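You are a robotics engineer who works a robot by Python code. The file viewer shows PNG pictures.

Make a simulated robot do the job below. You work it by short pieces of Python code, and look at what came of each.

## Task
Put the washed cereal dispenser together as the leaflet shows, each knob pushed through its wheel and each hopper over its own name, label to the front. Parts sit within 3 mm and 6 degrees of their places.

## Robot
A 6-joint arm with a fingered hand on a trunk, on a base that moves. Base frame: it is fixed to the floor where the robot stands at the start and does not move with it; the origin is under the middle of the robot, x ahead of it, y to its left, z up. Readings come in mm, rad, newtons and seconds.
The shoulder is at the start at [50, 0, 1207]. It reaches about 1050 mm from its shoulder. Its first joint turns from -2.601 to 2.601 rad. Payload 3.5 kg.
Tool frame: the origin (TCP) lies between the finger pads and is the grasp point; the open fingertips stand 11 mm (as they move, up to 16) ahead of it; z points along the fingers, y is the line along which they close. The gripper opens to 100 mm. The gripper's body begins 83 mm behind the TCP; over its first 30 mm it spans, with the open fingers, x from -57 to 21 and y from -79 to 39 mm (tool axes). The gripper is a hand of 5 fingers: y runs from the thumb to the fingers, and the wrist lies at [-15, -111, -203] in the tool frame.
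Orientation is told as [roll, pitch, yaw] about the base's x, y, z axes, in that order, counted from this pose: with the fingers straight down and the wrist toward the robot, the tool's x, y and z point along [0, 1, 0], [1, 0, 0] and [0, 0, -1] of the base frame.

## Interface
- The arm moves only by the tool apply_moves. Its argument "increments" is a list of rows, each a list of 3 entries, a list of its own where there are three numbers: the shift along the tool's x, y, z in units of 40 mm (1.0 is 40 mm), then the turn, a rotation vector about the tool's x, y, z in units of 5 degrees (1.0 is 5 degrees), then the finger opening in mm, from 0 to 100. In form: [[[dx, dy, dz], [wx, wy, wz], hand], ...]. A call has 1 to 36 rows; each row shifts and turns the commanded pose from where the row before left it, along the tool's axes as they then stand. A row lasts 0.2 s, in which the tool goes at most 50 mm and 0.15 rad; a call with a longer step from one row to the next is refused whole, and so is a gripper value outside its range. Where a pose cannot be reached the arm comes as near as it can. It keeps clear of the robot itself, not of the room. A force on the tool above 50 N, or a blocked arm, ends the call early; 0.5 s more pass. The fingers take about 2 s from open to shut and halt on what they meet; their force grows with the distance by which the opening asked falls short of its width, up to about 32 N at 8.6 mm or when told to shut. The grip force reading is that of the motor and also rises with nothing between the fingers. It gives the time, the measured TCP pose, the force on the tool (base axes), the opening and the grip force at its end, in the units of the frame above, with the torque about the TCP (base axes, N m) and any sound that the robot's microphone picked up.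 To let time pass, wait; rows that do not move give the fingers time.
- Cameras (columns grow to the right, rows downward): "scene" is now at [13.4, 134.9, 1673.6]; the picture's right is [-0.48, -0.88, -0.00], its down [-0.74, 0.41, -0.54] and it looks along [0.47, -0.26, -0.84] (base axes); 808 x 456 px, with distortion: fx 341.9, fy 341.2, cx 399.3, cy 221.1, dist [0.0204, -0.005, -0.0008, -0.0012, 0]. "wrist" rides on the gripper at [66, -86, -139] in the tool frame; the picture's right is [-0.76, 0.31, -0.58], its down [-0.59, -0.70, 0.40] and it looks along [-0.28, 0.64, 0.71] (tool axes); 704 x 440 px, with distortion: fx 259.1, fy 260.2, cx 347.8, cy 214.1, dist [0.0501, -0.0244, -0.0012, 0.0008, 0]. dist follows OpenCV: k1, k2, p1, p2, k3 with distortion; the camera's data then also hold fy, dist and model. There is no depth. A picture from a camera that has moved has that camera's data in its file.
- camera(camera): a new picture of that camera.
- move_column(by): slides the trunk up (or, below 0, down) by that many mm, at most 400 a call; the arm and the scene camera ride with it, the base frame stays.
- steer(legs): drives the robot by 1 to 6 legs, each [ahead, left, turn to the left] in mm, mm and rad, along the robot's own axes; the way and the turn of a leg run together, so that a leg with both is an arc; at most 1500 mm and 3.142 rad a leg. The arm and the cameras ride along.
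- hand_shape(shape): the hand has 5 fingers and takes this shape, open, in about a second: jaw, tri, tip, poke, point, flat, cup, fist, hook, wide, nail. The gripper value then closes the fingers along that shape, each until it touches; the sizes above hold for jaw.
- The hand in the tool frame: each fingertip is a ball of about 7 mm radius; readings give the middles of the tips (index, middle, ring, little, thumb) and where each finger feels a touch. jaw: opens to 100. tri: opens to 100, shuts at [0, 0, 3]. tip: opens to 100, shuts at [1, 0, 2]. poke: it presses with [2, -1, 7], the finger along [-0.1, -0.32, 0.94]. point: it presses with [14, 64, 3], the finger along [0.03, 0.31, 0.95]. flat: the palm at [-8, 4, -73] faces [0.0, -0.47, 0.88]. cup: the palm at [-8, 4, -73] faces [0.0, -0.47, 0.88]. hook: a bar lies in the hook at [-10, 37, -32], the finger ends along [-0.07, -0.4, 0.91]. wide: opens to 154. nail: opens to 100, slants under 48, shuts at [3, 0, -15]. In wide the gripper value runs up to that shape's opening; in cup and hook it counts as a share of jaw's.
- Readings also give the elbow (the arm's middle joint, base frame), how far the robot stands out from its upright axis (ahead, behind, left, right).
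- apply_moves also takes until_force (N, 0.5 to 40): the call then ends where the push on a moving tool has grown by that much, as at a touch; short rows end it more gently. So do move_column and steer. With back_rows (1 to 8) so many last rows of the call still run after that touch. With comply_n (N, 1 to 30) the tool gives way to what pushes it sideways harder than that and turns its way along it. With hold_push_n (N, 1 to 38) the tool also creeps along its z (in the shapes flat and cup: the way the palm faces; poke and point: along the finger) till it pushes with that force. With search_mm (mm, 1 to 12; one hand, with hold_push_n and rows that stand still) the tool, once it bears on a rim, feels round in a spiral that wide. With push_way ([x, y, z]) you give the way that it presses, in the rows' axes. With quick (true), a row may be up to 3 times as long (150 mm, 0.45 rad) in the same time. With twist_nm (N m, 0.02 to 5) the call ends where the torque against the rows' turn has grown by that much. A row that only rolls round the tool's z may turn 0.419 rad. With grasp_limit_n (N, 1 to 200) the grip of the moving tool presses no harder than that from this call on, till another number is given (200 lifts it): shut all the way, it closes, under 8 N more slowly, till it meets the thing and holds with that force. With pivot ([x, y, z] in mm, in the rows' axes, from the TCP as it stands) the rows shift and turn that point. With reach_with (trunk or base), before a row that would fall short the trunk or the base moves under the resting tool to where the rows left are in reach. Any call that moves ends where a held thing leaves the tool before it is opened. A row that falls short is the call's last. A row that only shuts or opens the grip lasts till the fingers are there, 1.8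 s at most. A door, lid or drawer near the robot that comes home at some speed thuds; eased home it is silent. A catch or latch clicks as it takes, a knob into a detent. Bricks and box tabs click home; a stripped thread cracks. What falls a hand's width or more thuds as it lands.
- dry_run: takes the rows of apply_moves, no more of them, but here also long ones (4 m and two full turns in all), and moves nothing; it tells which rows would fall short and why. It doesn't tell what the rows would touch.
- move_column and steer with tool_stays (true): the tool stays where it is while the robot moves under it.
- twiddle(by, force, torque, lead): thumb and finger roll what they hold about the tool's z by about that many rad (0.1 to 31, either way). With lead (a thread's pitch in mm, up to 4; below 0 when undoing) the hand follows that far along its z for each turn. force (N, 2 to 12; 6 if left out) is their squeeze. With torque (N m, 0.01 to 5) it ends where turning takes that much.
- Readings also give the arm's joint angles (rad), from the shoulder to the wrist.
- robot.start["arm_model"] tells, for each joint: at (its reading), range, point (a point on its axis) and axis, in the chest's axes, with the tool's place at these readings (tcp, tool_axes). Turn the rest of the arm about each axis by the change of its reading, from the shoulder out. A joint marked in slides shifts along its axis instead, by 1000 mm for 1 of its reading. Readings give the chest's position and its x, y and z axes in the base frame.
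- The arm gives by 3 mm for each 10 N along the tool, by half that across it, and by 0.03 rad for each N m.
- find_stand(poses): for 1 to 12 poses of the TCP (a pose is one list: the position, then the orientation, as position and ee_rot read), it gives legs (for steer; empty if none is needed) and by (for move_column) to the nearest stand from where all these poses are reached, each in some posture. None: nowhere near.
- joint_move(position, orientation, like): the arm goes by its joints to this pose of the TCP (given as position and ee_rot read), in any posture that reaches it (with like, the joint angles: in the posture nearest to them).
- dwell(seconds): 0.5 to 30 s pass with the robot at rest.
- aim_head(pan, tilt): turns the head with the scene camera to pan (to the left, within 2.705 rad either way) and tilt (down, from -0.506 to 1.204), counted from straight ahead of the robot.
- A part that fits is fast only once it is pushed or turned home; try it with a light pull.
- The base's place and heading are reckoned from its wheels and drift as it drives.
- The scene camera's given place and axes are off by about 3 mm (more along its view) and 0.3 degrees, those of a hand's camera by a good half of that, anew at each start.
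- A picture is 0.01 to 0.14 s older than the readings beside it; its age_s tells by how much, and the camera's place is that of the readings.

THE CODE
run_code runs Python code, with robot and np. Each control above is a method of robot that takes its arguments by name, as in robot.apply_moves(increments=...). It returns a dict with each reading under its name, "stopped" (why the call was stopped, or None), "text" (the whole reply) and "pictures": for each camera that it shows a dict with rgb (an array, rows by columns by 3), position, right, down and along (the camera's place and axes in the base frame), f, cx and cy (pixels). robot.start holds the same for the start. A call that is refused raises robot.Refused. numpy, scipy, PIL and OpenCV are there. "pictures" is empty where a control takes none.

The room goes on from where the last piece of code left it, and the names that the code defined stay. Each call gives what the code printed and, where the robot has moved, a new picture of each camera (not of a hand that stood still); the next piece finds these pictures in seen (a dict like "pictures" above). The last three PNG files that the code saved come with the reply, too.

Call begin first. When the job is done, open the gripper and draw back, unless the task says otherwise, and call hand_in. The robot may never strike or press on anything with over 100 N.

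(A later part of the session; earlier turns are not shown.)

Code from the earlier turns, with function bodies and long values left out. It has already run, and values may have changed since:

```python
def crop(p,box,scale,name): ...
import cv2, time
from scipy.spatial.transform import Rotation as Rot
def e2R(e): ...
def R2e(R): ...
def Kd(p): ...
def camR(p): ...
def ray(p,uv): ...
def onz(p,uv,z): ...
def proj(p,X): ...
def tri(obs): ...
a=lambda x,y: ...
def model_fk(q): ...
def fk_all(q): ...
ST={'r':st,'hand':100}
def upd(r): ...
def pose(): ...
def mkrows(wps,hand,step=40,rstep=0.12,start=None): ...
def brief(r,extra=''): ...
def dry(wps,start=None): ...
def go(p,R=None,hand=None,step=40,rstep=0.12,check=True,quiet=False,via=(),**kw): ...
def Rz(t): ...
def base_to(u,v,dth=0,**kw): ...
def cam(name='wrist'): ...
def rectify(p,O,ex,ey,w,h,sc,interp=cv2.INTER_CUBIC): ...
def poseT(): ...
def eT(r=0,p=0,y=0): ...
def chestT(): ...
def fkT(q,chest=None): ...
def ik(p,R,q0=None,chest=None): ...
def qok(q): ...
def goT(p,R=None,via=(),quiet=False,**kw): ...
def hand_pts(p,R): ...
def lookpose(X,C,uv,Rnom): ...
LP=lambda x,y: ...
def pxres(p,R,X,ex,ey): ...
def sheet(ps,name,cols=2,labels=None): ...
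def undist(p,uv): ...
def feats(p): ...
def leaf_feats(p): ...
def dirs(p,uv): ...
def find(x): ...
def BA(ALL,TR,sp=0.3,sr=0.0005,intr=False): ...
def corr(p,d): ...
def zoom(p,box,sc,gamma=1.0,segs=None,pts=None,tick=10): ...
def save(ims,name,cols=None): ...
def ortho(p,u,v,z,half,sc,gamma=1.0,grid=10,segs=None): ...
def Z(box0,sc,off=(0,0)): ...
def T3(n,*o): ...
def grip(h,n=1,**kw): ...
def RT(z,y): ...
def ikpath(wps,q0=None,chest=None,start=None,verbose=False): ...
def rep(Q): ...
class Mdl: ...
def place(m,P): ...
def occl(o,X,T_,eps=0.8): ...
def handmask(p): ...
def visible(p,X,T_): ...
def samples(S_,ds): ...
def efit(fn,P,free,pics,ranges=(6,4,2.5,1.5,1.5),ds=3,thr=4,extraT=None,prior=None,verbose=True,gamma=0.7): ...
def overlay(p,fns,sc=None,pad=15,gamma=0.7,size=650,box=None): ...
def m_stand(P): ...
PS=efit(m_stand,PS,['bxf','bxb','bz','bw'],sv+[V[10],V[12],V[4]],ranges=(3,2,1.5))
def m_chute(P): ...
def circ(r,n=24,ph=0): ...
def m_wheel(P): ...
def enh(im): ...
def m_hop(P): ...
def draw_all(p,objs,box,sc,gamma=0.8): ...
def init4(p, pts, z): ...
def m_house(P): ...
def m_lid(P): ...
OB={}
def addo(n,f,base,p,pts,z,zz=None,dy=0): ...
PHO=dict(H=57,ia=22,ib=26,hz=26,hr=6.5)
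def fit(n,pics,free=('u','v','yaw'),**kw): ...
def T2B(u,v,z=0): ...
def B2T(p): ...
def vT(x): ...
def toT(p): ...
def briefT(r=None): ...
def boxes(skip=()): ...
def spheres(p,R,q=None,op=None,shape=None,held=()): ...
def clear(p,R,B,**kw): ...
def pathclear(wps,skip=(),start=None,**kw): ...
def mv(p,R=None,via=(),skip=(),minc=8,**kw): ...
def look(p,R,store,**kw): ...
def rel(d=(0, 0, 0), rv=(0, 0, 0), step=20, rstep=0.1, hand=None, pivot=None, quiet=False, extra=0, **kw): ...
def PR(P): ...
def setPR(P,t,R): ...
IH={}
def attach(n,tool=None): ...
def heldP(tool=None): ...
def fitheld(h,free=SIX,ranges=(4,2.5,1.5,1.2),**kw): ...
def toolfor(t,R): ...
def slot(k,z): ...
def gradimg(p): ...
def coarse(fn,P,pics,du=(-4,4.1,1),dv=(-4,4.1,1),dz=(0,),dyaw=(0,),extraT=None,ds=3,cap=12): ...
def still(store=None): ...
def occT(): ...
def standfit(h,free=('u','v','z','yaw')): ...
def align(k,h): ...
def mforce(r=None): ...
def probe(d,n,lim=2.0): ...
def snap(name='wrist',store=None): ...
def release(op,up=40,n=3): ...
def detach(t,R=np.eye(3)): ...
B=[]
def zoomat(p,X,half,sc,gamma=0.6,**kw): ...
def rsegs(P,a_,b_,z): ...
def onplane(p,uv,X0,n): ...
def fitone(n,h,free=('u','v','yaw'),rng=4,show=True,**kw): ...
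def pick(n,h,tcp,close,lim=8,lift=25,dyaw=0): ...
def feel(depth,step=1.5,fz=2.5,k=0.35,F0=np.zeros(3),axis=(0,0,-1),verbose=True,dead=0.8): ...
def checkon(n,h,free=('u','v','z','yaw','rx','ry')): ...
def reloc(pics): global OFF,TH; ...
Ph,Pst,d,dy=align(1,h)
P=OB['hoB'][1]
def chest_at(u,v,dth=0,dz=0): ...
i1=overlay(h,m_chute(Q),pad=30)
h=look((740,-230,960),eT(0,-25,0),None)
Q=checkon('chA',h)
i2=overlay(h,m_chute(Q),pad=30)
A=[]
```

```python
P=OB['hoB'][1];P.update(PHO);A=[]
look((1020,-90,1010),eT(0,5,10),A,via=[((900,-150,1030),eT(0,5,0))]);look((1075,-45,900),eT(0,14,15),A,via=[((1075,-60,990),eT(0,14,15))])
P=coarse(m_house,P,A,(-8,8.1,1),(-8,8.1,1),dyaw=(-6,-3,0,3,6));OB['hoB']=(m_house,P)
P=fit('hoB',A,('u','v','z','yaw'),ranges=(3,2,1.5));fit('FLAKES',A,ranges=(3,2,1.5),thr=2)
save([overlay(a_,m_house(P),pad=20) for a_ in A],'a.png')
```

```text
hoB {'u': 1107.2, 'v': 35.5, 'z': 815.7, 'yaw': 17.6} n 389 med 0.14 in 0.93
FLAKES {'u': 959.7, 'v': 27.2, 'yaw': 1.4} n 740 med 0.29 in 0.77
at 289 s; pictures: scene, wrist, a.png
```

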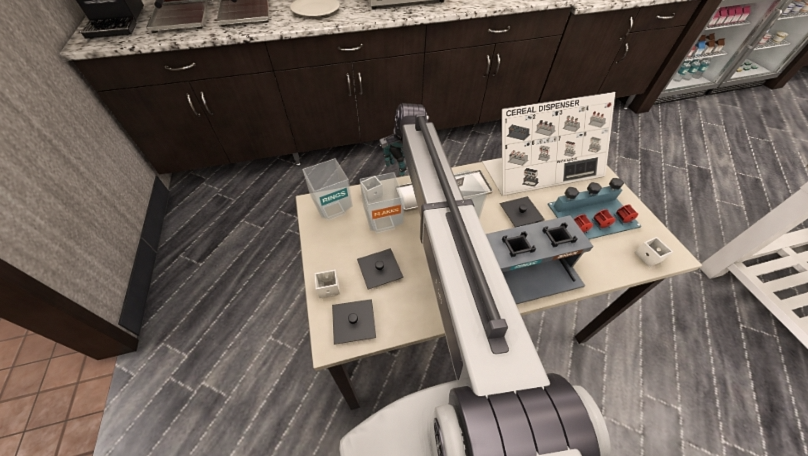

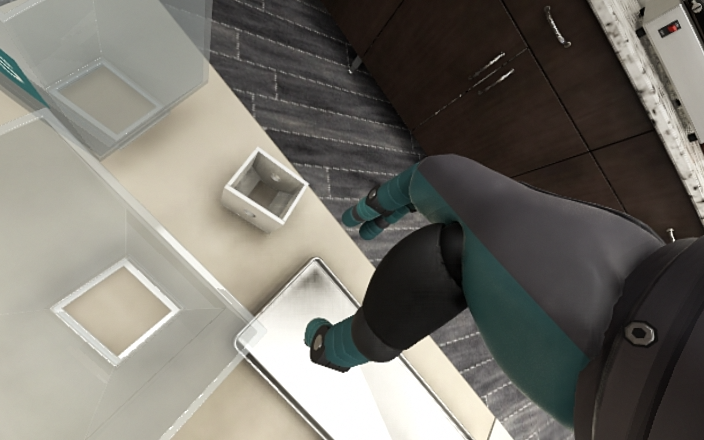

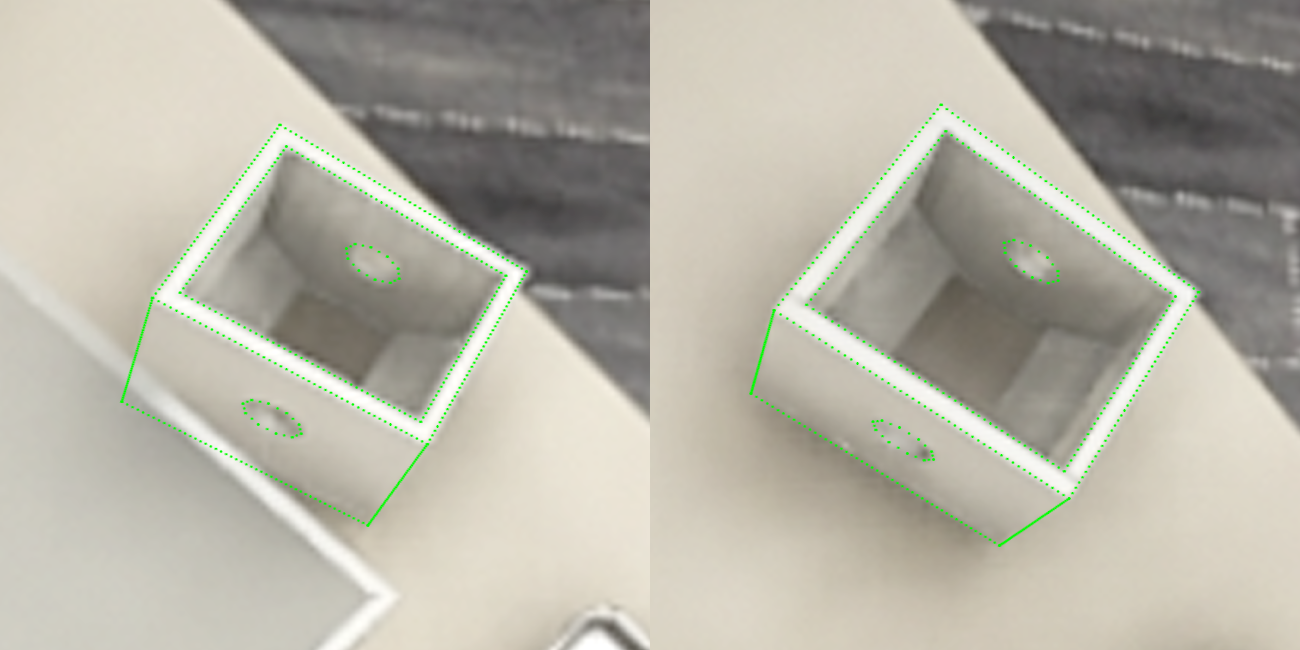

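```python
P['z']=815.8;R=eT(0,13,P['yaw']);c=np.array([P['u'],P['v'],801.5]);tcp=c-R@np.array([0,-1.5,3])
print(tcp,clear(tcp,R,boxes(['hoB']),op=68))
h=look(tcp+[0,0,40],R,None,via=[(tcp+[-5,-10,90],R)]);P=fitone('hoB',h)
c=np.array([P['u'],P['v'],801.5]);tcp=c-R@np.array([0,-1.5,3])
h=pick('hoB',h,tcp,42,lim=9)
Ph=fitheld(h);save(overlay(h,m_house(Ph),pad=30),'a.png')
```

```text
[1109.28   36.16  804.09] (16.3, 'FLAKES', [66.0, -86.0, -143.0])
hoB {'u': 1107.4, 'v': 34.8, 'yaw': 17.7} n 172 med 0.25 in 0.91
tool [1109.3   35.3  800.3]
T [1108.9   35.   801.8] rpy [ 0.4 12.9 17.7] F [0.6 0.6 0.5] Tq [0.02 0.01 0.  ] op 47.5 gf 8.8 q [ 0.01  1.34  0.    0.32  0.17 -0.95 -0.39] 
    mean force: [0.02, 0.13, 0.1]
    touch: [[8.7, 25.4, 4.7], [-9.7, 24.8, 4.3], -, -, [-0.2, -28.8, 2.3]]
T [1107.2   35.3  827.1] rpy [ 0.4 12.9 17.7] F [-0.1  0.1 -1. ] Tq [-0.01  0.03 -0.02] op 47.3 gf 9.4 q [ 0.01  1.37  0.    0.31  0.16 -0.98 -0.38] 
    touch: [[9.3, 24.5, 4.3], [-8.3, 25.2, 4.8], -, -, [-0.1, -29.0, 2.1]]
held {'u': 1103.8, 'v': 34.0, 'z': 841.0, 'yaw': 17.3, 'rx': -0.3, 'ry': 0.5} n 120 med 0.17 in 0.93
  in tool [  0.8  -6.7 -13.3]
at 298 s; pictures: scene, wrist, a.png
```

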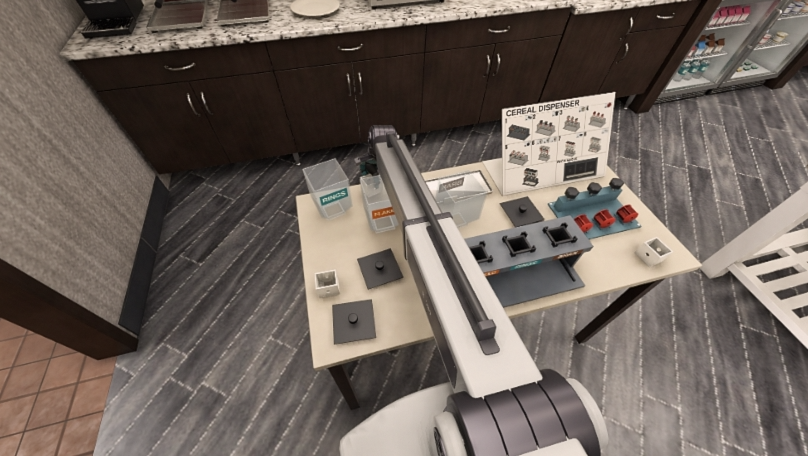

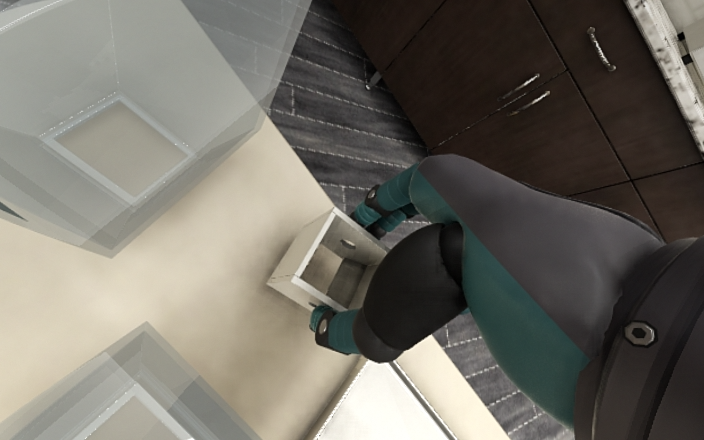

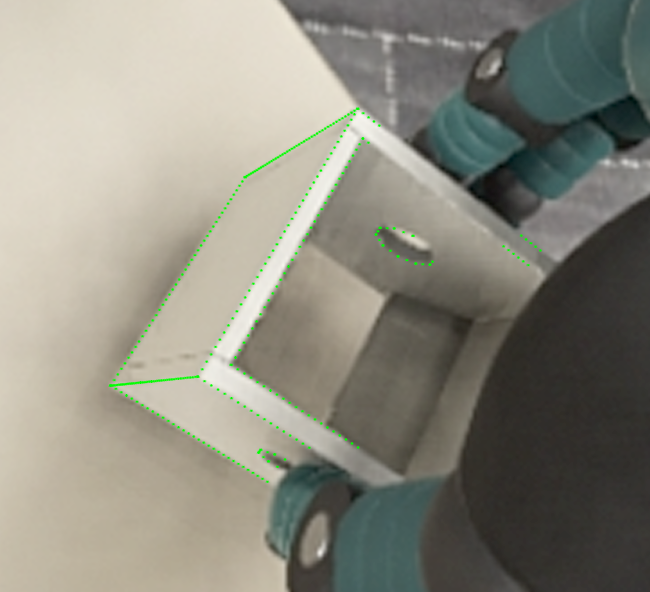

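```python
ST['held']=[(tuple(IH['t']+IH['R']@np.array([x,y,z])),16) for x in (-13,13) for y in (-17,17) for z in (-14,-44)]
p,R=poseT()
mv((920,-30,1060),R,via=[(p+[-10,0,220],R)])
base_to(50,-30)
A=[];look((720,-300,1030),eT(0,13,0),A);reloc(A)
fitheld(A[0])
tp,tR=toolfor(slot(0,915.2+57+12),np.eye(3))
h=look(tp,tR,None,minc=3);briefT()
fitheld(h);Ph,Pst,d,dy=align(0,h)
save(overlay(h,[m_house(Ph),m_stand(Pst)],box=np.array([150,170,420,390]),sc=4),'a.png')
```

```text
T [ 918.4  -29.5 1065. ] rpy [ 0.4 12.9 17.7] F [-0.3  0.3  0.4] Tq [-0.02  0.03  0.  ] op 47.9 gf 8.7 q [ 0.12  1.7   0.    0.12  0.18 -1.32 -0.44] 
    touch: [[9.3, 26.0, 5.3], [-7.8, 24.8, 4.8], -, -, [1.8, -28.4, 2.0]]
base [ 40.24 -27.19   0.  ] -0.46508168588777354 None
{'u': 686.5, 'v': -294.0, 'yaw': 0.1} n 557 med 0.33 in 0.72
reloc 0.3 -0.5 0.09
held {'u': 716.8, 'v': -299.7, 'z': 1043.3, 'yaw': -1.0, 'rx': 0.4, 'ry': 1.4} n 120 med 0.13 in 0.97
  in tool [  0.5  -5.9 -13.3]
T [ 690.2 -291.8  970.5] rpy [-0.3 11.7  0.9] F [-0.1 -0.3 -0.8] Tq [-0.01  0.02  0.02] op 47.3 gf 8.9 q [ 0.48  1.54  0.    0.12  0.22 -1.16 -0.55] 
    mean force: [0.06, 0.11, -0.4]
    touch: [[9.3, 25.0, 5.6], [-7.8, 25.1, 5.0], -, -, [-0.2, -28.5, 2.0]]
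held {'u': 687.7, 'v': -292.0, 'z': 985.1, 'yaw': 0.1, 'rx': 0.2, 'ry': -0.0} n 119 med 0.09 in 0.97
  in tool [  0.6  -6.  -13.8]
stand {'u': 686.0, 'v': -295.3, 'z': 899.3, 'yaw': -0.1} n 466 med 0.36 in 0.76
to go [ -1.7  -3.3 -85.8] yaw -0.3 tilt 0.2 -0.0
at 306 s; pictures: scene, wrist, a.png
```

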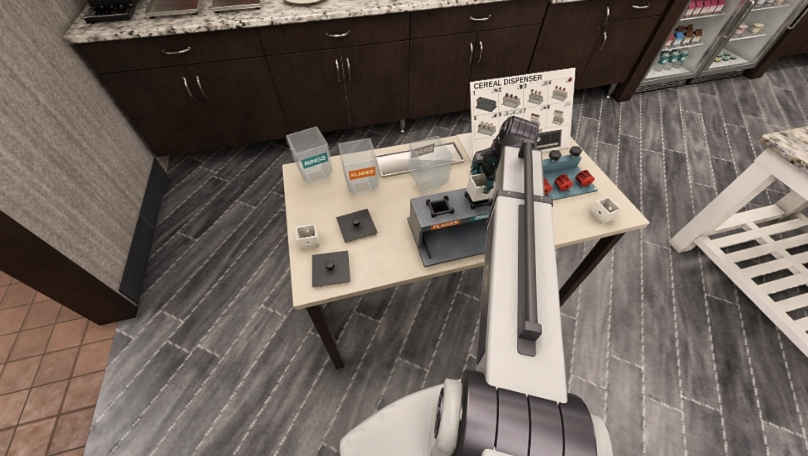

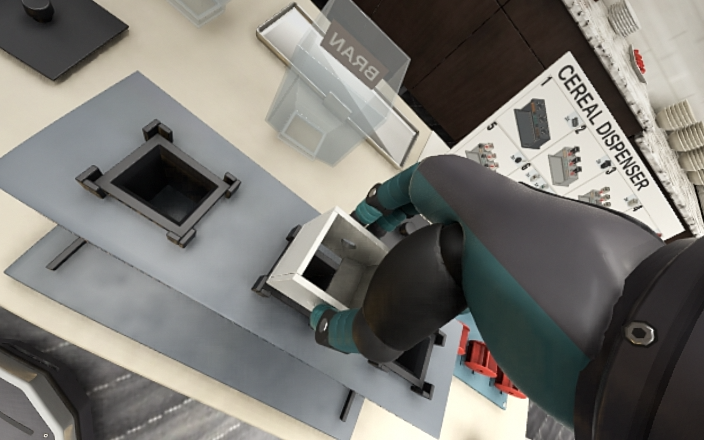

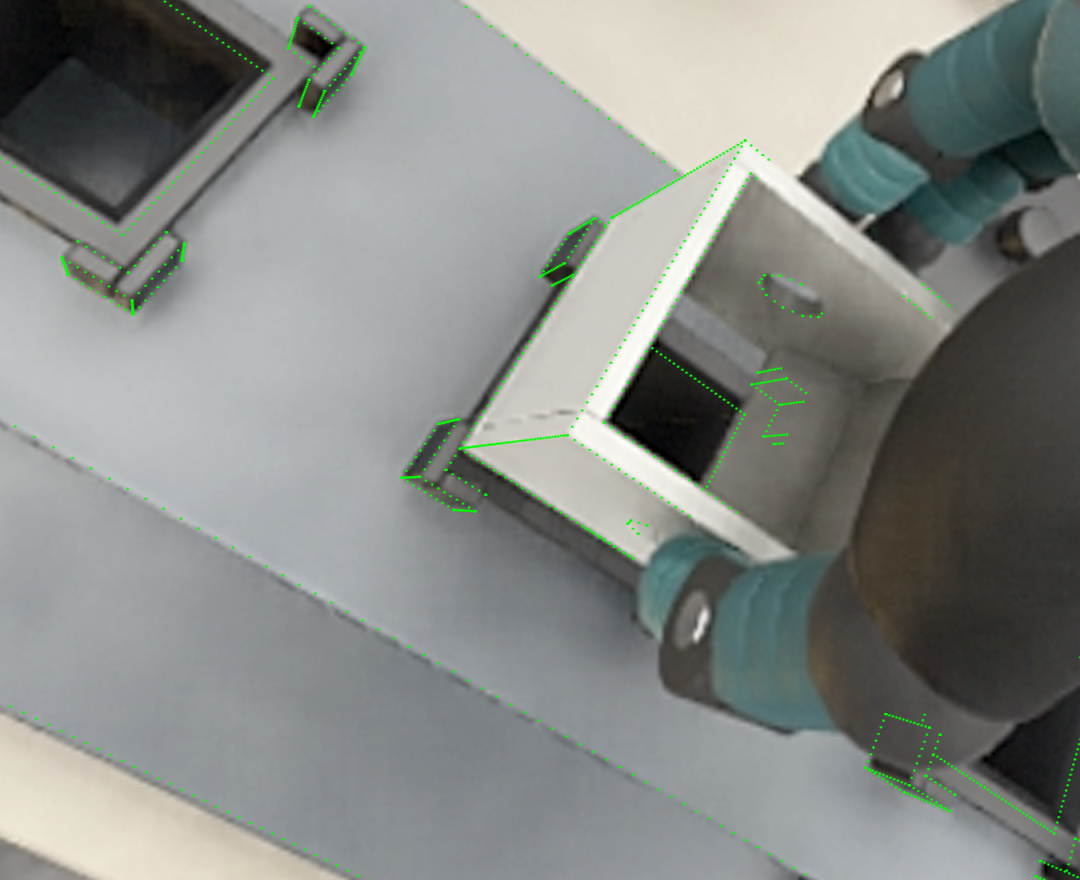

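```python
_ms=m_stand
def m_stand(P):
    m=Mdl();m.box(P['xf'],P['xb'],-P['hw'],P['hw'],-P['th'],0,bot=True)
    for k in (-1,0,1):
        y=k*P['pitch']
        for sx in (-1,1):
            for sy in (-1,1):
                ix,iy,t,lx,ly,h=P['ix'],P['iy'],P['bt'],P['lx'],P['ly'],P['bh']
                L=[(ix+t,iy+t),(ix-lx,iy+t),(ix-lx,iy),(ix,iy),(ix,iy-ly),(ix+t,iy-ly)]
                A_=[(sx*a_,y+sy*b_,0) for a_,b_ in L];B_=[(sx*a_,y+sy*b_,h) for a_,b_ in L]
                m.loop(A_);m.loop(B_);m.walls(A_,B_);m.cap(B_)
        for yy in (-P['lab'],P['lab']): m.S.append(((P['xf']-0.2,y+yy,-1),(P['xf']-0.2,y+yy,-P['th']+1)))
    m.box(P['bxf'],P['bxb'],-P['bw'],P['bw'],P['bz']-P['bth'],P['bz'],bot=False,vert=False)
    for sy in (-1,1): m.box(P['xf']+10,P['xb'],sy*(P['hw']-10),sy*P['hw'],P['bz'],-P['th'],False,False,False)
    m.box(P['xb']-8,P['xb'],-P['hw'],P['hw'],P['bz'],-P['th'],False,False,False)
    return place(m,P)
PS['lab']=45;OB['stand']=(m_stand,PS)
Pq=efit(m_stand,PS,['u','v','z','yaw','lab','xf','th'],[B[2]],ranges=(4,3,2,1.5));PS['lab']=Pq['lab']
_hm=handmask
def handmask(p):
    if 'mask' in p: return p['mask']
    m=_hm(p)
    if p['name']=='wrist' and 'tips' in p:
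        tp,tR=p['tool'];t=np.array(p['tips'][4]);k=np.clip((-t[1]-8)/35,0,1.3)
        c=np.array([400,292])*(1-k)+np.array([382,330])*k;cv2.circle(m,(int(c[0]),int(c[1])),36,0,-1)
    return m
def align(k,h,bottom=0):
    Ph=heldP(h['tool']);Pst=standfit(h);t0,R0_=PR(Ph)
    t,R=PR(Pst);tg=t+R@np.array([0,125*k,0]);d=tg-(t0+R0_@np.array([0,0,bottom]));dy=(Pst['yaw']-Ph['yaw']+90)%180-90
    print('to go',d.round(1),'yaw',round(dy,1),'tilt',round(Ph['rx'],1),round(Ph['ry'],1));return Ph,Pst,d,dy
def center(k,bottom,gap,tol=0.45,n=5,refit=True):
    for i in range(n):
        h=still()
        if refit: fitheld(h,ranges=(2,1.5,1.2))
        Ph,Pst,d,dy=align(k,h,bottom);dz=d[2]+gap
        if np.abs(d[:2]).max()<tol and abs(dy)<0.5 and abs(dz)<1.5: break
        g=1 if i==0 else 0.75
        tilt=-Rot.from_matrix(Rz(-np.radians(Ph['yaw']))@PR(Ph)[1]).as_rotvec();tilt=Rz(np.radians(Ph['yaw']))@np.degrees(tilt);tilt=np.where(np.abs(tilt)>0.8,tilt,0)
        pv=PR(Ph)[0]+PR(Ph)[1]@np.array([0,0,bottom])
        r=rel((d[0]*g,d[1]*g,dz if abs(dz)>1 else 0),(tilt[0],tilt[1],dy if abs(dy)>0.3 else 0),pivot=pv,step=6,quiet=True,until_force=4)
        if r['stopped']: briefT();break
    return h,Ph,Pst,d
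h,Ph,Pst,d=center(0,-57,16.5+3)
save(overlay(h,[m_house(Ph),m_stand(Pst)],box=np.array([150,170,420,390]),sc=4),'a.png')
```

```text
{'u': 688.3, 'v': -292.5, 'z': 897.3, 'yaw': -0.0, 'lab': 45.1, 'xf': -55.2, 'th': 23.6} n 531 med 0.24 in 0.87
held {'u': 687.7, 'v': -292.0, 'z': 985.1, 'yaw': 0.1, 'rx': 0.2, 'ry': -0.0} n 119 med 0.09 in 0.97
  in tool [  0.6  -6.  -13.8]
stand {'u': 686.0, 'v': -295.3, 'z': 899.3, 'yaw': -0.1} n 501 med 0.34 in 0.74
to go [ -1.8  -3.5 -28.8] yaw -0.3 tilt 0.2 -0.0
held {'u': 685.2, 'v': -293.0, 'z': 975.1, 'yaw': 0.1, 'rx': 0.2, 'ry': -0.0} n 113 med 0.09 in 0.97
  in tool [  0.6  -6.  -13.8]
stand {'u': 685.5, 'v': -293.7, 'z': 898.1, 'yaw': -0.3} n 532 med 0.36 in 0.75
to go [  0.3  -0.9 -20. ] yaw -0.4 tilt 0.2 -0.0
held {'u': 686.2, 'v': -295.6, 'z': 976.7, 'yaw': 1.4, 'rx': -0.7, 'ry': 0.2} n 113 med 0.08 in 0.99
  in tool [  0.4  -5.9 -13.8]
stand {'u': 686.4, 'v': -295.0, 'z': 899.9, 'yaw': -0.1} n 534 med 0.35 in 0.73
to go [  0.4   1.2 -19.9] yaw -1.5 tilt -0.7 0.2
held {'u': 686.7, 'v': -294.2, 'z': 976.2, 'yaw': -1.1, 'rx': -0.8, 'ry': 0.1} n 124 med 0.08 in 0.96
  in tool [  1.   -5.9 -13.5]
stand {'u': 686.4, 'v': -295.2, 'z': 899.8, 'yaw': -0.1} n 484 med 0.36 in 0.73
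to go [ -0.2  -0.2 -19.4] yaw 1.0 tilt -0.8 0.1
held {'u': 686.0, 'v': -295.0, 'z': 975.4, 'yaw': -0.1, 'rx': -0.3, 'ry': -0.0} n 119 med 0.11 in 0.98
  in tool [  1.   -5.8 -13.4]
stand {'u': 686.5, 'v': -294.8, 'z': 899.0, 'yaw': -0.2} n 533 med 0.34 in 0.77
to go [  0.4   0.5 -19.3] yaw -0.1 tilt -0.3 -0.0
at 312 s; pictures: scene, wrist, a.png
```

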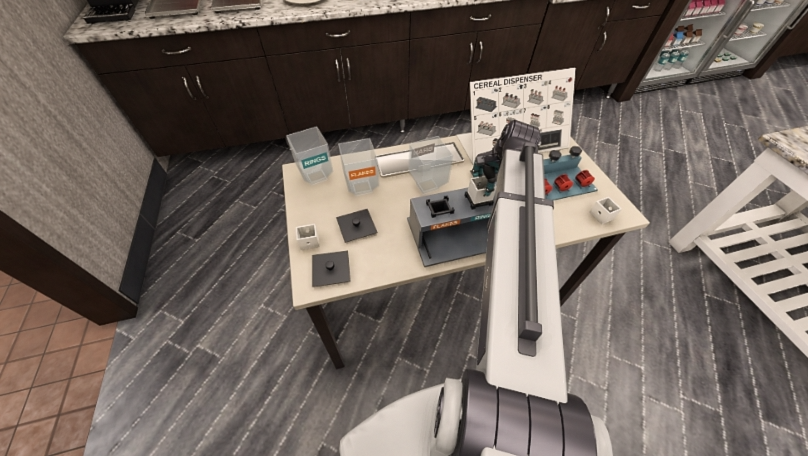

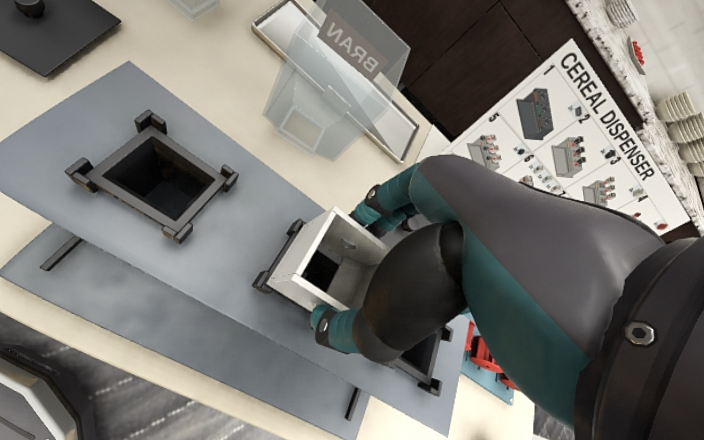

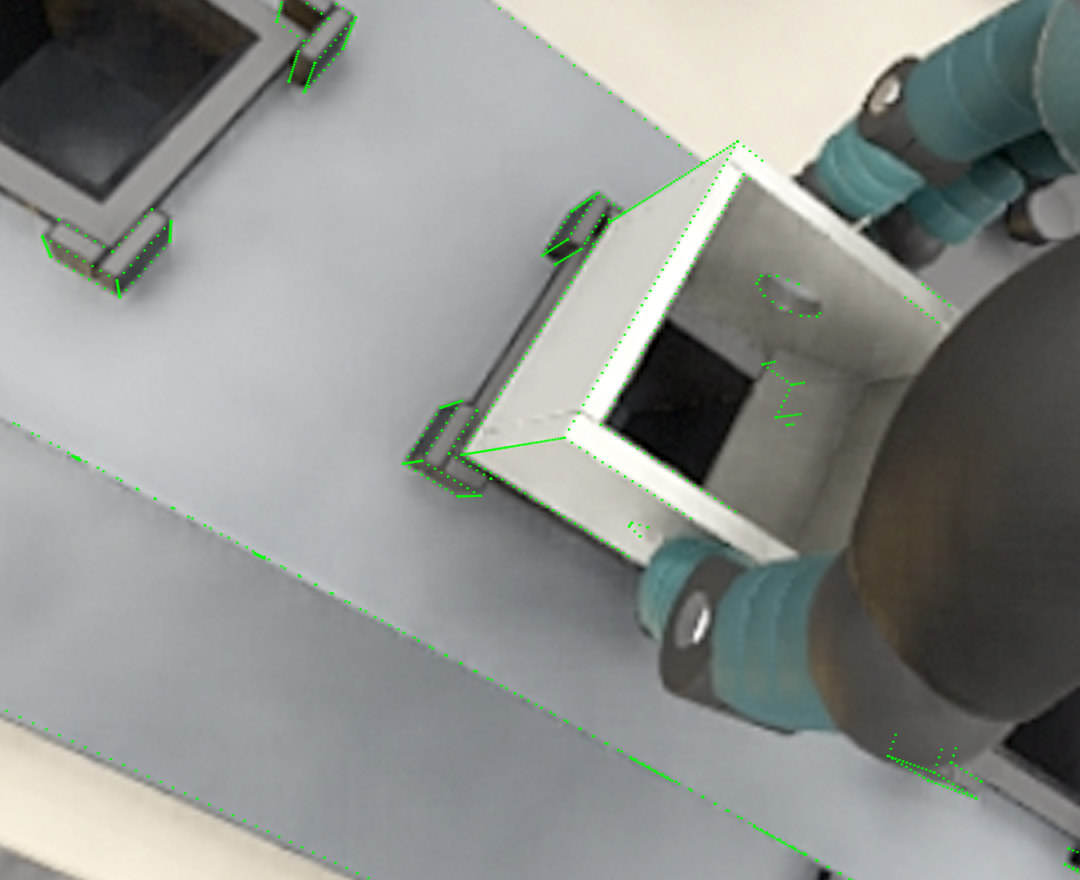

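```python
r=upd(robot.dwell(seconds=1));F0=mforce();print(F0)
print(feel(15.5,step=1.3,fz=2.5,F0=np.array([0,0,-0.5])))
h=still();fitheld(h);Ph,Pst,d,dy=align(0,h,-57)
save(overlay(h,[m_house(Ph),m_stand(Pst)],box=np.array([200,170,420,390]),sc=4),'a.png')
```

```text
[-0.32  0.05 -0.51]
1.3 [ 688.7 -295.4  960.3] F [ 0.1 -0.1  0.1] Tq [ 0.    0.   -0.02] op 47.4 
2.6 [ 689.8 -295.6  958.7] F [-0.   0.   0.1] Tq [ 0.   -0.02  0.02] op 47.4 
3.9 [ 689.7 -295.6  956.2] F [ 0.   0.1 -0.1] Tq [0.01 0.06 0.  ] op 47.1 
5.2 [ 690.  -294.8  956.3] F [-0.   0.  -0.4] Tq [0.   0.04 0.01] op 47.1 
6.5 [ 689.3 -295.   954.5] F [-0.7 -0.3  0.1] Tq [-0.03  0.03  0.  ] op 47.1 
7.8 [ 689.6 -294.9  953.4] F [-0.3 -0.1  0.2] Tq [-0.02  0.02  0.  ] op 47.1 
9.1 [ 689.5 -294.   951. ] F [-0.3  0.1 -0.2] Tq [-0.02  0.03  0.  ] op 47.1 
10.4 [ 689.3 -294.1  950.7] F [-0.6 -0.2 -0.2] Tq [ 0.   -0.01  0.03] op 47.1 
11.7 [ 690.7 -294.8  949.7] F [-1.1  0.6  1.3] Tq [ 0.02 -0.03  0.03] op 47.1 
13.0 [ 690.4 -294.7  949.3] F [ 0.6 -0.   4. ] Tq [ 0.03 -0.01  0.04] op 46.9 
(13.000000000000002, False)
held {'u': 687.0, 'v': -294.4, 'z': 964.0, 'yaw': -0.2, 'rx': 0.3, 'ry': 0.3} n 124 med 0.11 in 0.96
  in tool [  0.5  -6.1 -13.8]
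stand {'u': 685.9, 'v': -293.6, 'z': 899.0, 'yaw': -0.2} n 457 med 0.41 in 0.71
to go [-0.8  0.6 -8. ] yaw 0.1 tilt 0.3 0.3
at 325 s; pictures: scene, wrist, a.png
```

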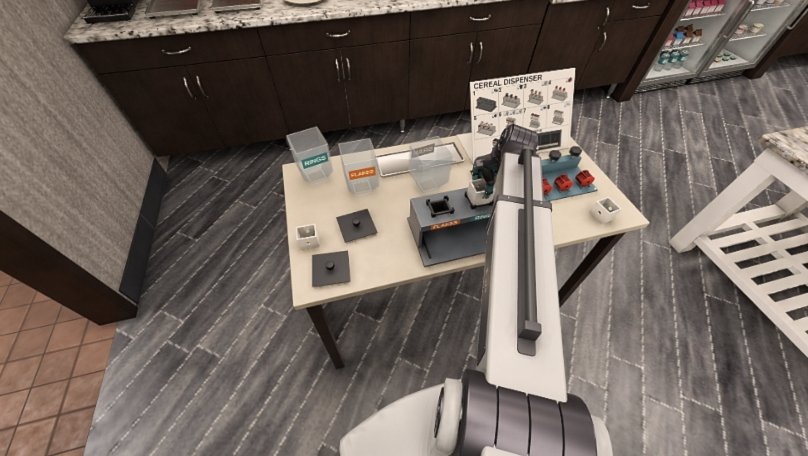

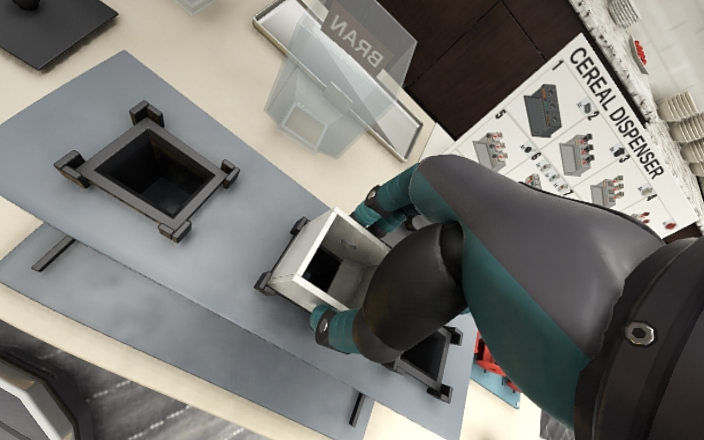

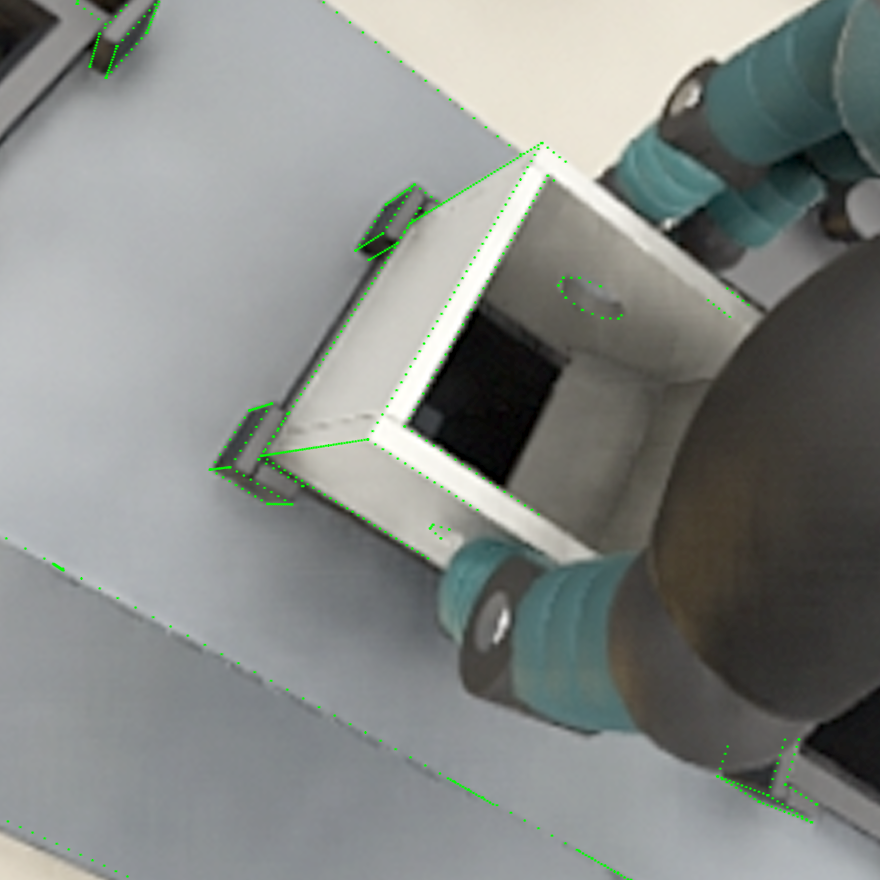

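```python
rel((0,0,0.7),quiet=True);release(68);detach(slot(0,961.7))
B=[];look((700,-400,1030),eT(0,0,0),B,via=[((692,-295,1030),poseT()[1])]);look((640,-350,1010),eT(0,-25,0),B)
ims=[]
for b in B:
    Q=checkon('hoB',b);ims.append(overlay(b,[m_house(Q),m_stand(standfit(b))],box=np.r_[proj(b,slot(0,930))[0]-80,proj(b,slot(0,930))[0]+80].astype(int),sc=4.5))
save(ims,'a.png')
```

```text
T [ 689.5 -295.8  947.5] rpy [ 0.4 11.6 -0. ] F [ 0.1  0.2 -0.5] Tq [ 0.01 -0.02 -0.03] op 67.3 gf 0.0 q [ 0.48  1.51  0.    0.12  0.23 -1.13 -0.55] 
    mean force: [0.0, -0.29, 0.7]
stand {'u': 686.2, 'v': -295.3, 'z': 899.5, 'yaw': -0.1} n 429 med 0.36 in 0.69
hoB off [ 0.2  0.2  1.9 -0.7] tilt -0.1 -0.1
stand {'u': 686.2, 'v': -295.3, 'z': 899.5, 'yaw': -0.1} n 429 med 0.36 in 0.69
stand {'u': 686.4, 'v': -293.0, 'z': 898.0, 'yaw': -0.3} n 401 med 0.33 in 0.75
hoB off [-1.4  0.1  2.1 -0.6] tilt -0.1 -4.2
stand {'u': 686.4, 'v': -293.0, 'z': 898.0, 'yaw': -0.3} n 401 med 0.33 in 0.75
at 333 s; pictures: scene, wrist, a.png
```

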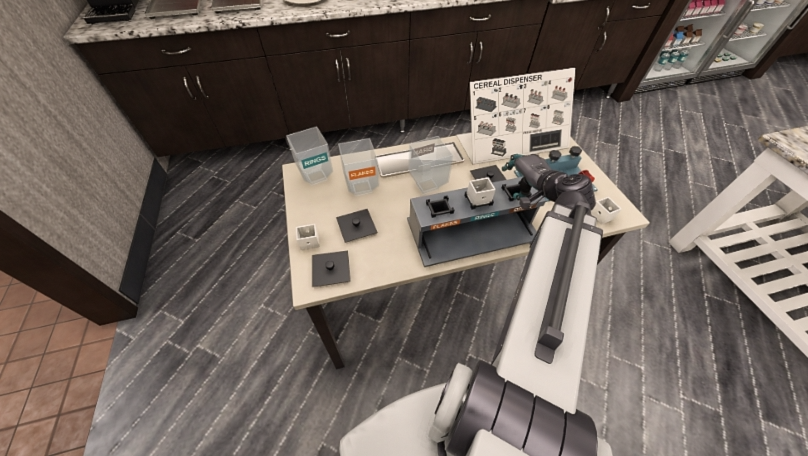

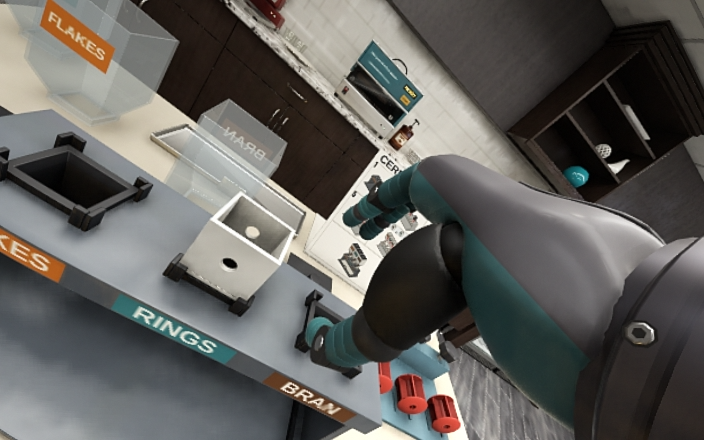

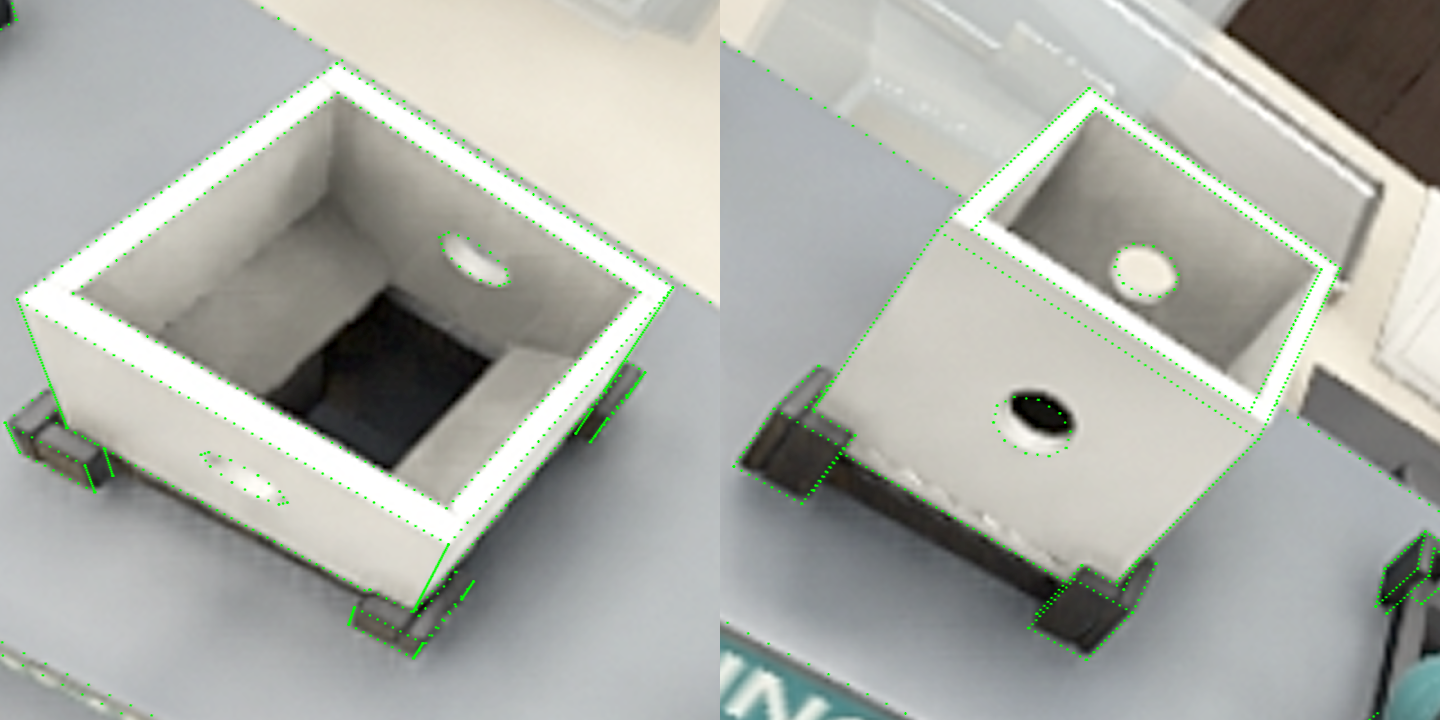

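```python
def front(p,u,v,z,hv,hz,sc,gamma=0.55):
    im=rectify(p,(u,v+hv,z+hz),(0,-1,0),(0,0,-1),2*hv,2*hz,sc);im=(255*(im/255.)**gamma).astype(np.uint8)
    for zz in range(int(np.ceil((z-hz)/2))*2,int(z+hz),2):
        Y=int(round((z+hz-zz)*sc));cv2.line(im,(0,Y),(12 if zz%10==0 else 5,Y),(255,0,255),1)
        if zz%10==0: cv2.putText(im,str(zz),(14,Y+4),0,0.4,(255,0,255),1)
    for vv in range(int(np.ceil((v-hv)/2))*2,int(v+hv),2):
        X=int(round((v+hv-vv)*sc));cv2.line(im,(X,0),(X,12 if vv%10==0 else 5),(255,0,255),1)
        if vv%10==0: cv2.putText(im,str(vv),(X-16,24),0,0.4,(255,0,255),1)
    return im
def rebase(h,Pst):
    # a copy of picture h in the frame where the stand is at its nominal place
    t,R=PR(Pst);t0,R0_=PR(PS);Q=R0_@R.T;p=dict(h);p['position']=Q@(h['position']-t)+t0
    for k in ('right','down','along'): p[k]=Q@h[k]
    p['tool']=(Q@(h['tool'][0]-t)+t0,Q@h['tool'][1]);return p
look((655,-380,985),eT(0,-35,10),B)
ims=[]
for b in B[1:]:
    bb=rebase(b,standfit(b));ims.append(front(bb,PS['u']-26,PS['v'],930,42,42,9))
save(ims,'a.png')
```

```text
stand {'u': 686.4, 'v': -293.0, 'z': 898.0, 'yaw': -0.3} n 401 med 0.33 in 0.75
stand {'u': 685.8, 'v': -294.0, 'z': 899.7, 'yaw': -0.2} n 408 med 0.38 in 0.71
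at 334 s; pictures: scene, wrist, a.png
```

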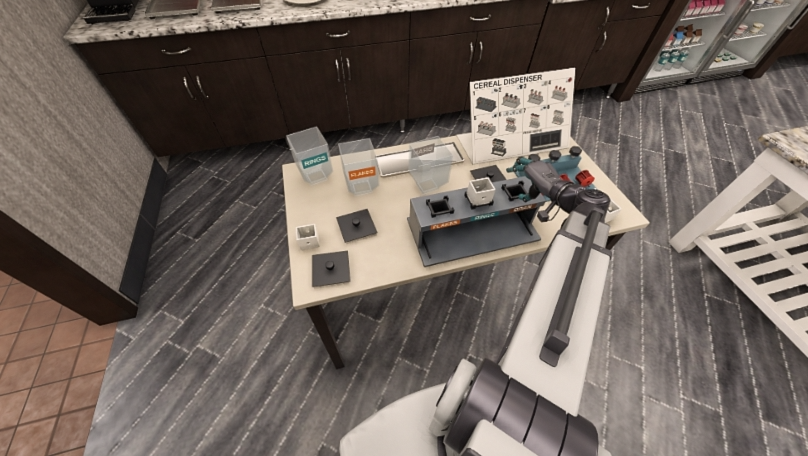

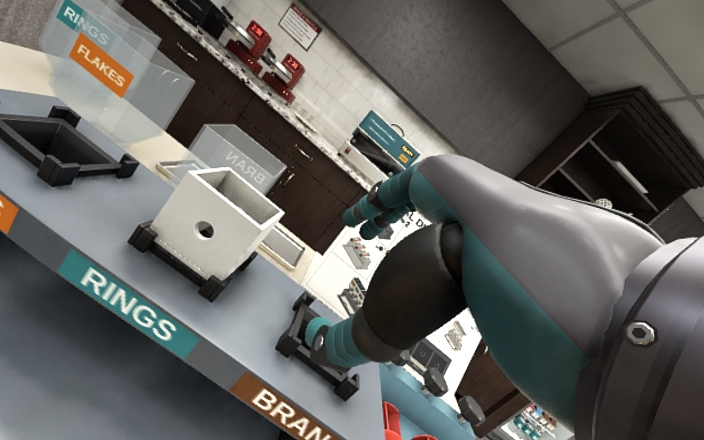

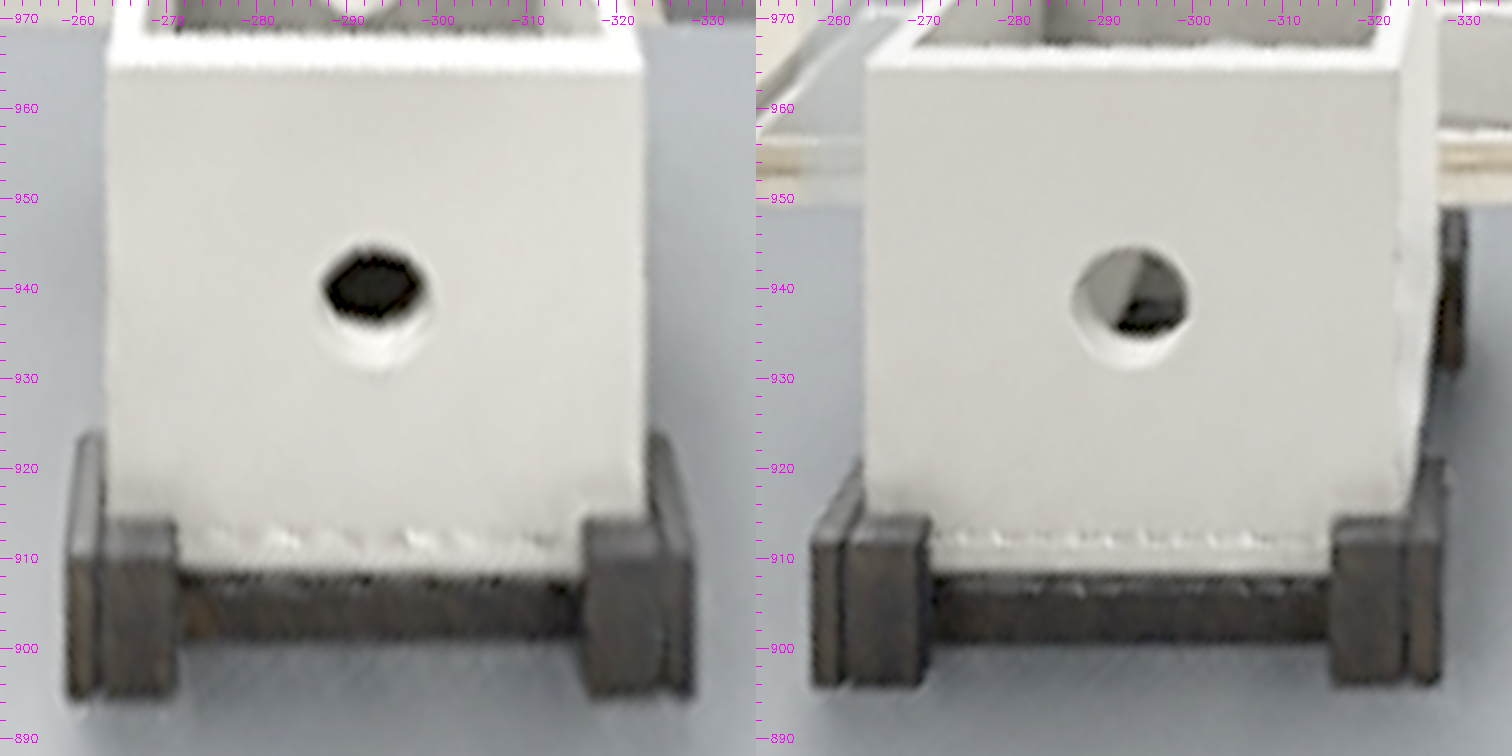

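```python
ZH=962.5;OB['hoB'][1]['z']=ZH
P=OB['hoA'][1];P.update(PHO);R=eT(0,0,P['yaw'])
h=look((P['u'],P['v'],845),R,None,via=[((690,-350,1050),eT()),((740,100,1030),R),((P['u'],P['v'],950),R)]);P=fitone('hoA',h)
h=pick('hoA',h,np.array([P['u'],P['v'],806])+R[:,1]*1.8,42,lim=9)
Ph=fitheld(h);save(overlay(h,m_house(Ph),pad=30),'a.png')
ST['held']=[(tuple(IH['t']+IH['R']@np.array([x,y,z])),16) for x in (-13,13) for y in (-17,17) for z in (-14,-44)]
tp,tR=toolfor(slot(1,915.2+57+12),np.eye(3));p,R=poseT()
print(ik(tp,tR))
```

```text
hoA {'u': 767.6, 'v': 236.2, 'yaw': -2.1} n 155 med 0.18 in 0.95
tool [768.7 236.2 805. ]
T [766.6 236.6 804.5] rpy [ 0.1  0.1 -1.8] F [-0.3 -0.1 -0.6] Tq [-0.04  0.    0.03] op 45.3 gf 9.5 q [-0.42  1.26  0.    0.17 -0.41 -0.7   0.68] 
    mean force: [-0.04, -0.09, 0.33]
    touch: [[8.7, 23.5, 4.4], [-8.9, 22.0, 4.0], -, -, [0.1, -28.9, 2.2]]
T [768.  236.1 829.4] rpy [ 0.2  0.1 -1.8] F [ 0.1 -0.3 -1.5] Tq [-0.02 -0.    0.04] op 45.2 gf 8.9 q [-0.42  1.3   0.    0.16 -0.39 -0.74  0.66] 
    touch: [[7.7, 22.8, 4.0], [-9.4, 22.8, 3.9], -, -, [0.2, -28.2, 3.2]]
held {'u': 763.7, 'v': 236.7, 'z': 841.4, 'yaw': -1.5, 'rx': 0.5, 'ry': -0.6} n 122 med 0.13 in 0.97
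  in tool [  1.5  -3.7 -11.6]
[ 0.31  1.51  0.    0.04  0.22 -0.92 -0.39]
at 347 s; pictures: scene, wrist, a.png
```

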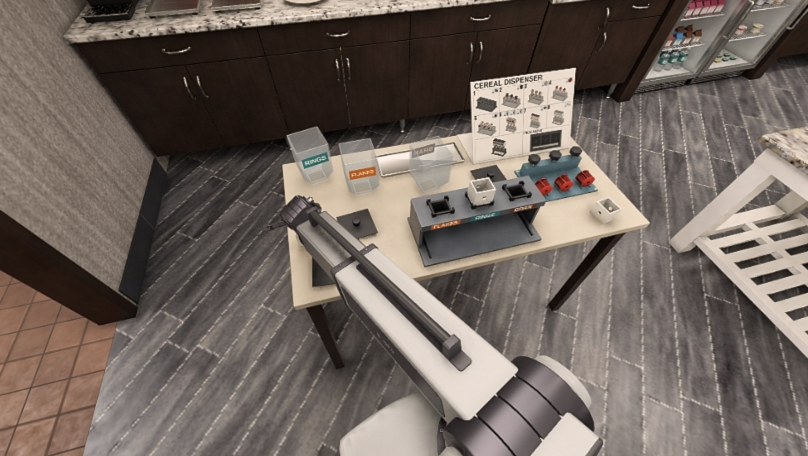

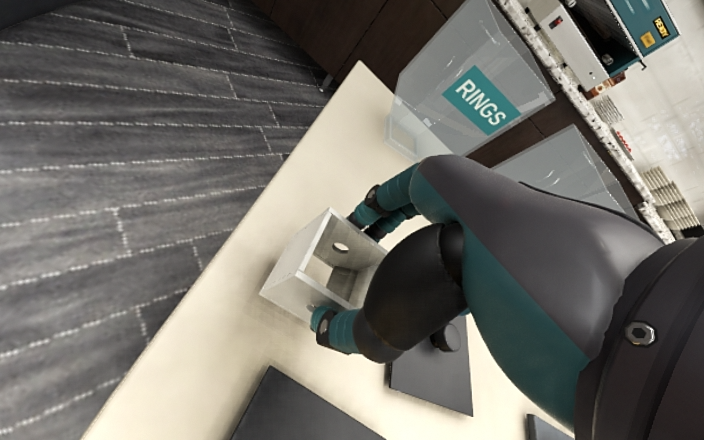

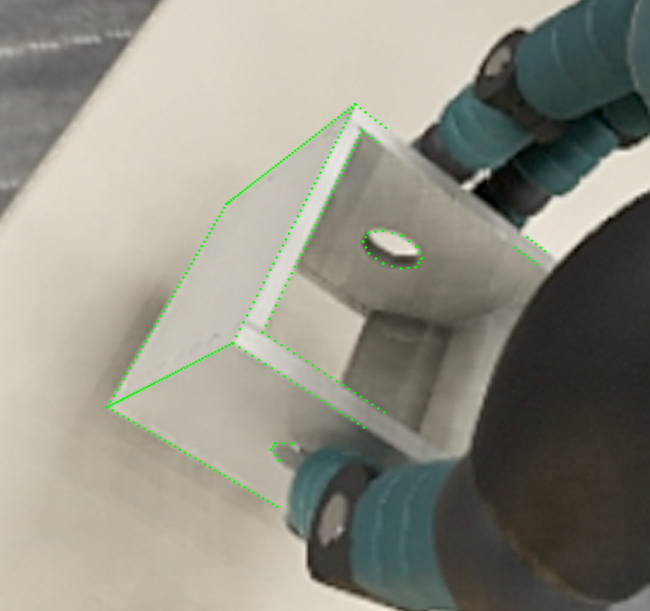

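```python
h=look(tp,tR,None,via=[(p+[0,0,180],R),((730,-60,1010),tR)],minc=3)
h,Ph,Pst,d=center(1,-56.5,16.5+4)
save(overlay(h,[m_house(Ph),m_stand(Pst)],box=np.array([100,120,420,420]),sc=3.5),'a.png')
```

```text
held {'u': 683.8, 'v': -167.4, 'z': 985.8, 'yaw': 0.4, 'rx': 0.0, 'ry': 0.6} n 127 med 0.1 in 0.98
  in tool [  1.4  -3.4 -12. ]
stand {'u': 685.9, 'v': -293.6, 'z': 899.2, 'yaw': -0.1} n 334 med 0.3 in 0.75
to go [  2.8  -1.2 -30.2] yaw -0.5 tilt 0.0 0.6
held {'u': 687.5, 'v': -169.9, 'z': 975.0, 'yaw': -0.9, 'rx': -0.0, 'ry': 0.5} n 129 med 0.11 in 0.98
  in tool [  1.9  -3.3 -12. ]
stand {'u': 686.2, 'v': -294.7, 'z': 898.5, 'yaw': 0.0} n 306 med 0.29 in 0.81
to go [ -0.9   0.2 -20. ] yaw 0.9 tilt -0.0 0.5
held {'u': 685.7, 'v': -169.5, 'z': 976.4, 'yaw': -0.1, 'rx': -0.1, 'ry': 0.4} n 125 med 0.09 in 0.97
  in tool [  1.8  -3.3 -11.9]
stand {'u': 685.3, 'v': -294.9, 'z': 900.0, 'yaw': 0.0} n 301 med 0.26 in 0.77
to go [ -0.1  -0.3 -19.9] yaw 0.1 tilt -0.1 0.4
at 355 s; pictures: scene, wrist, a.png
```

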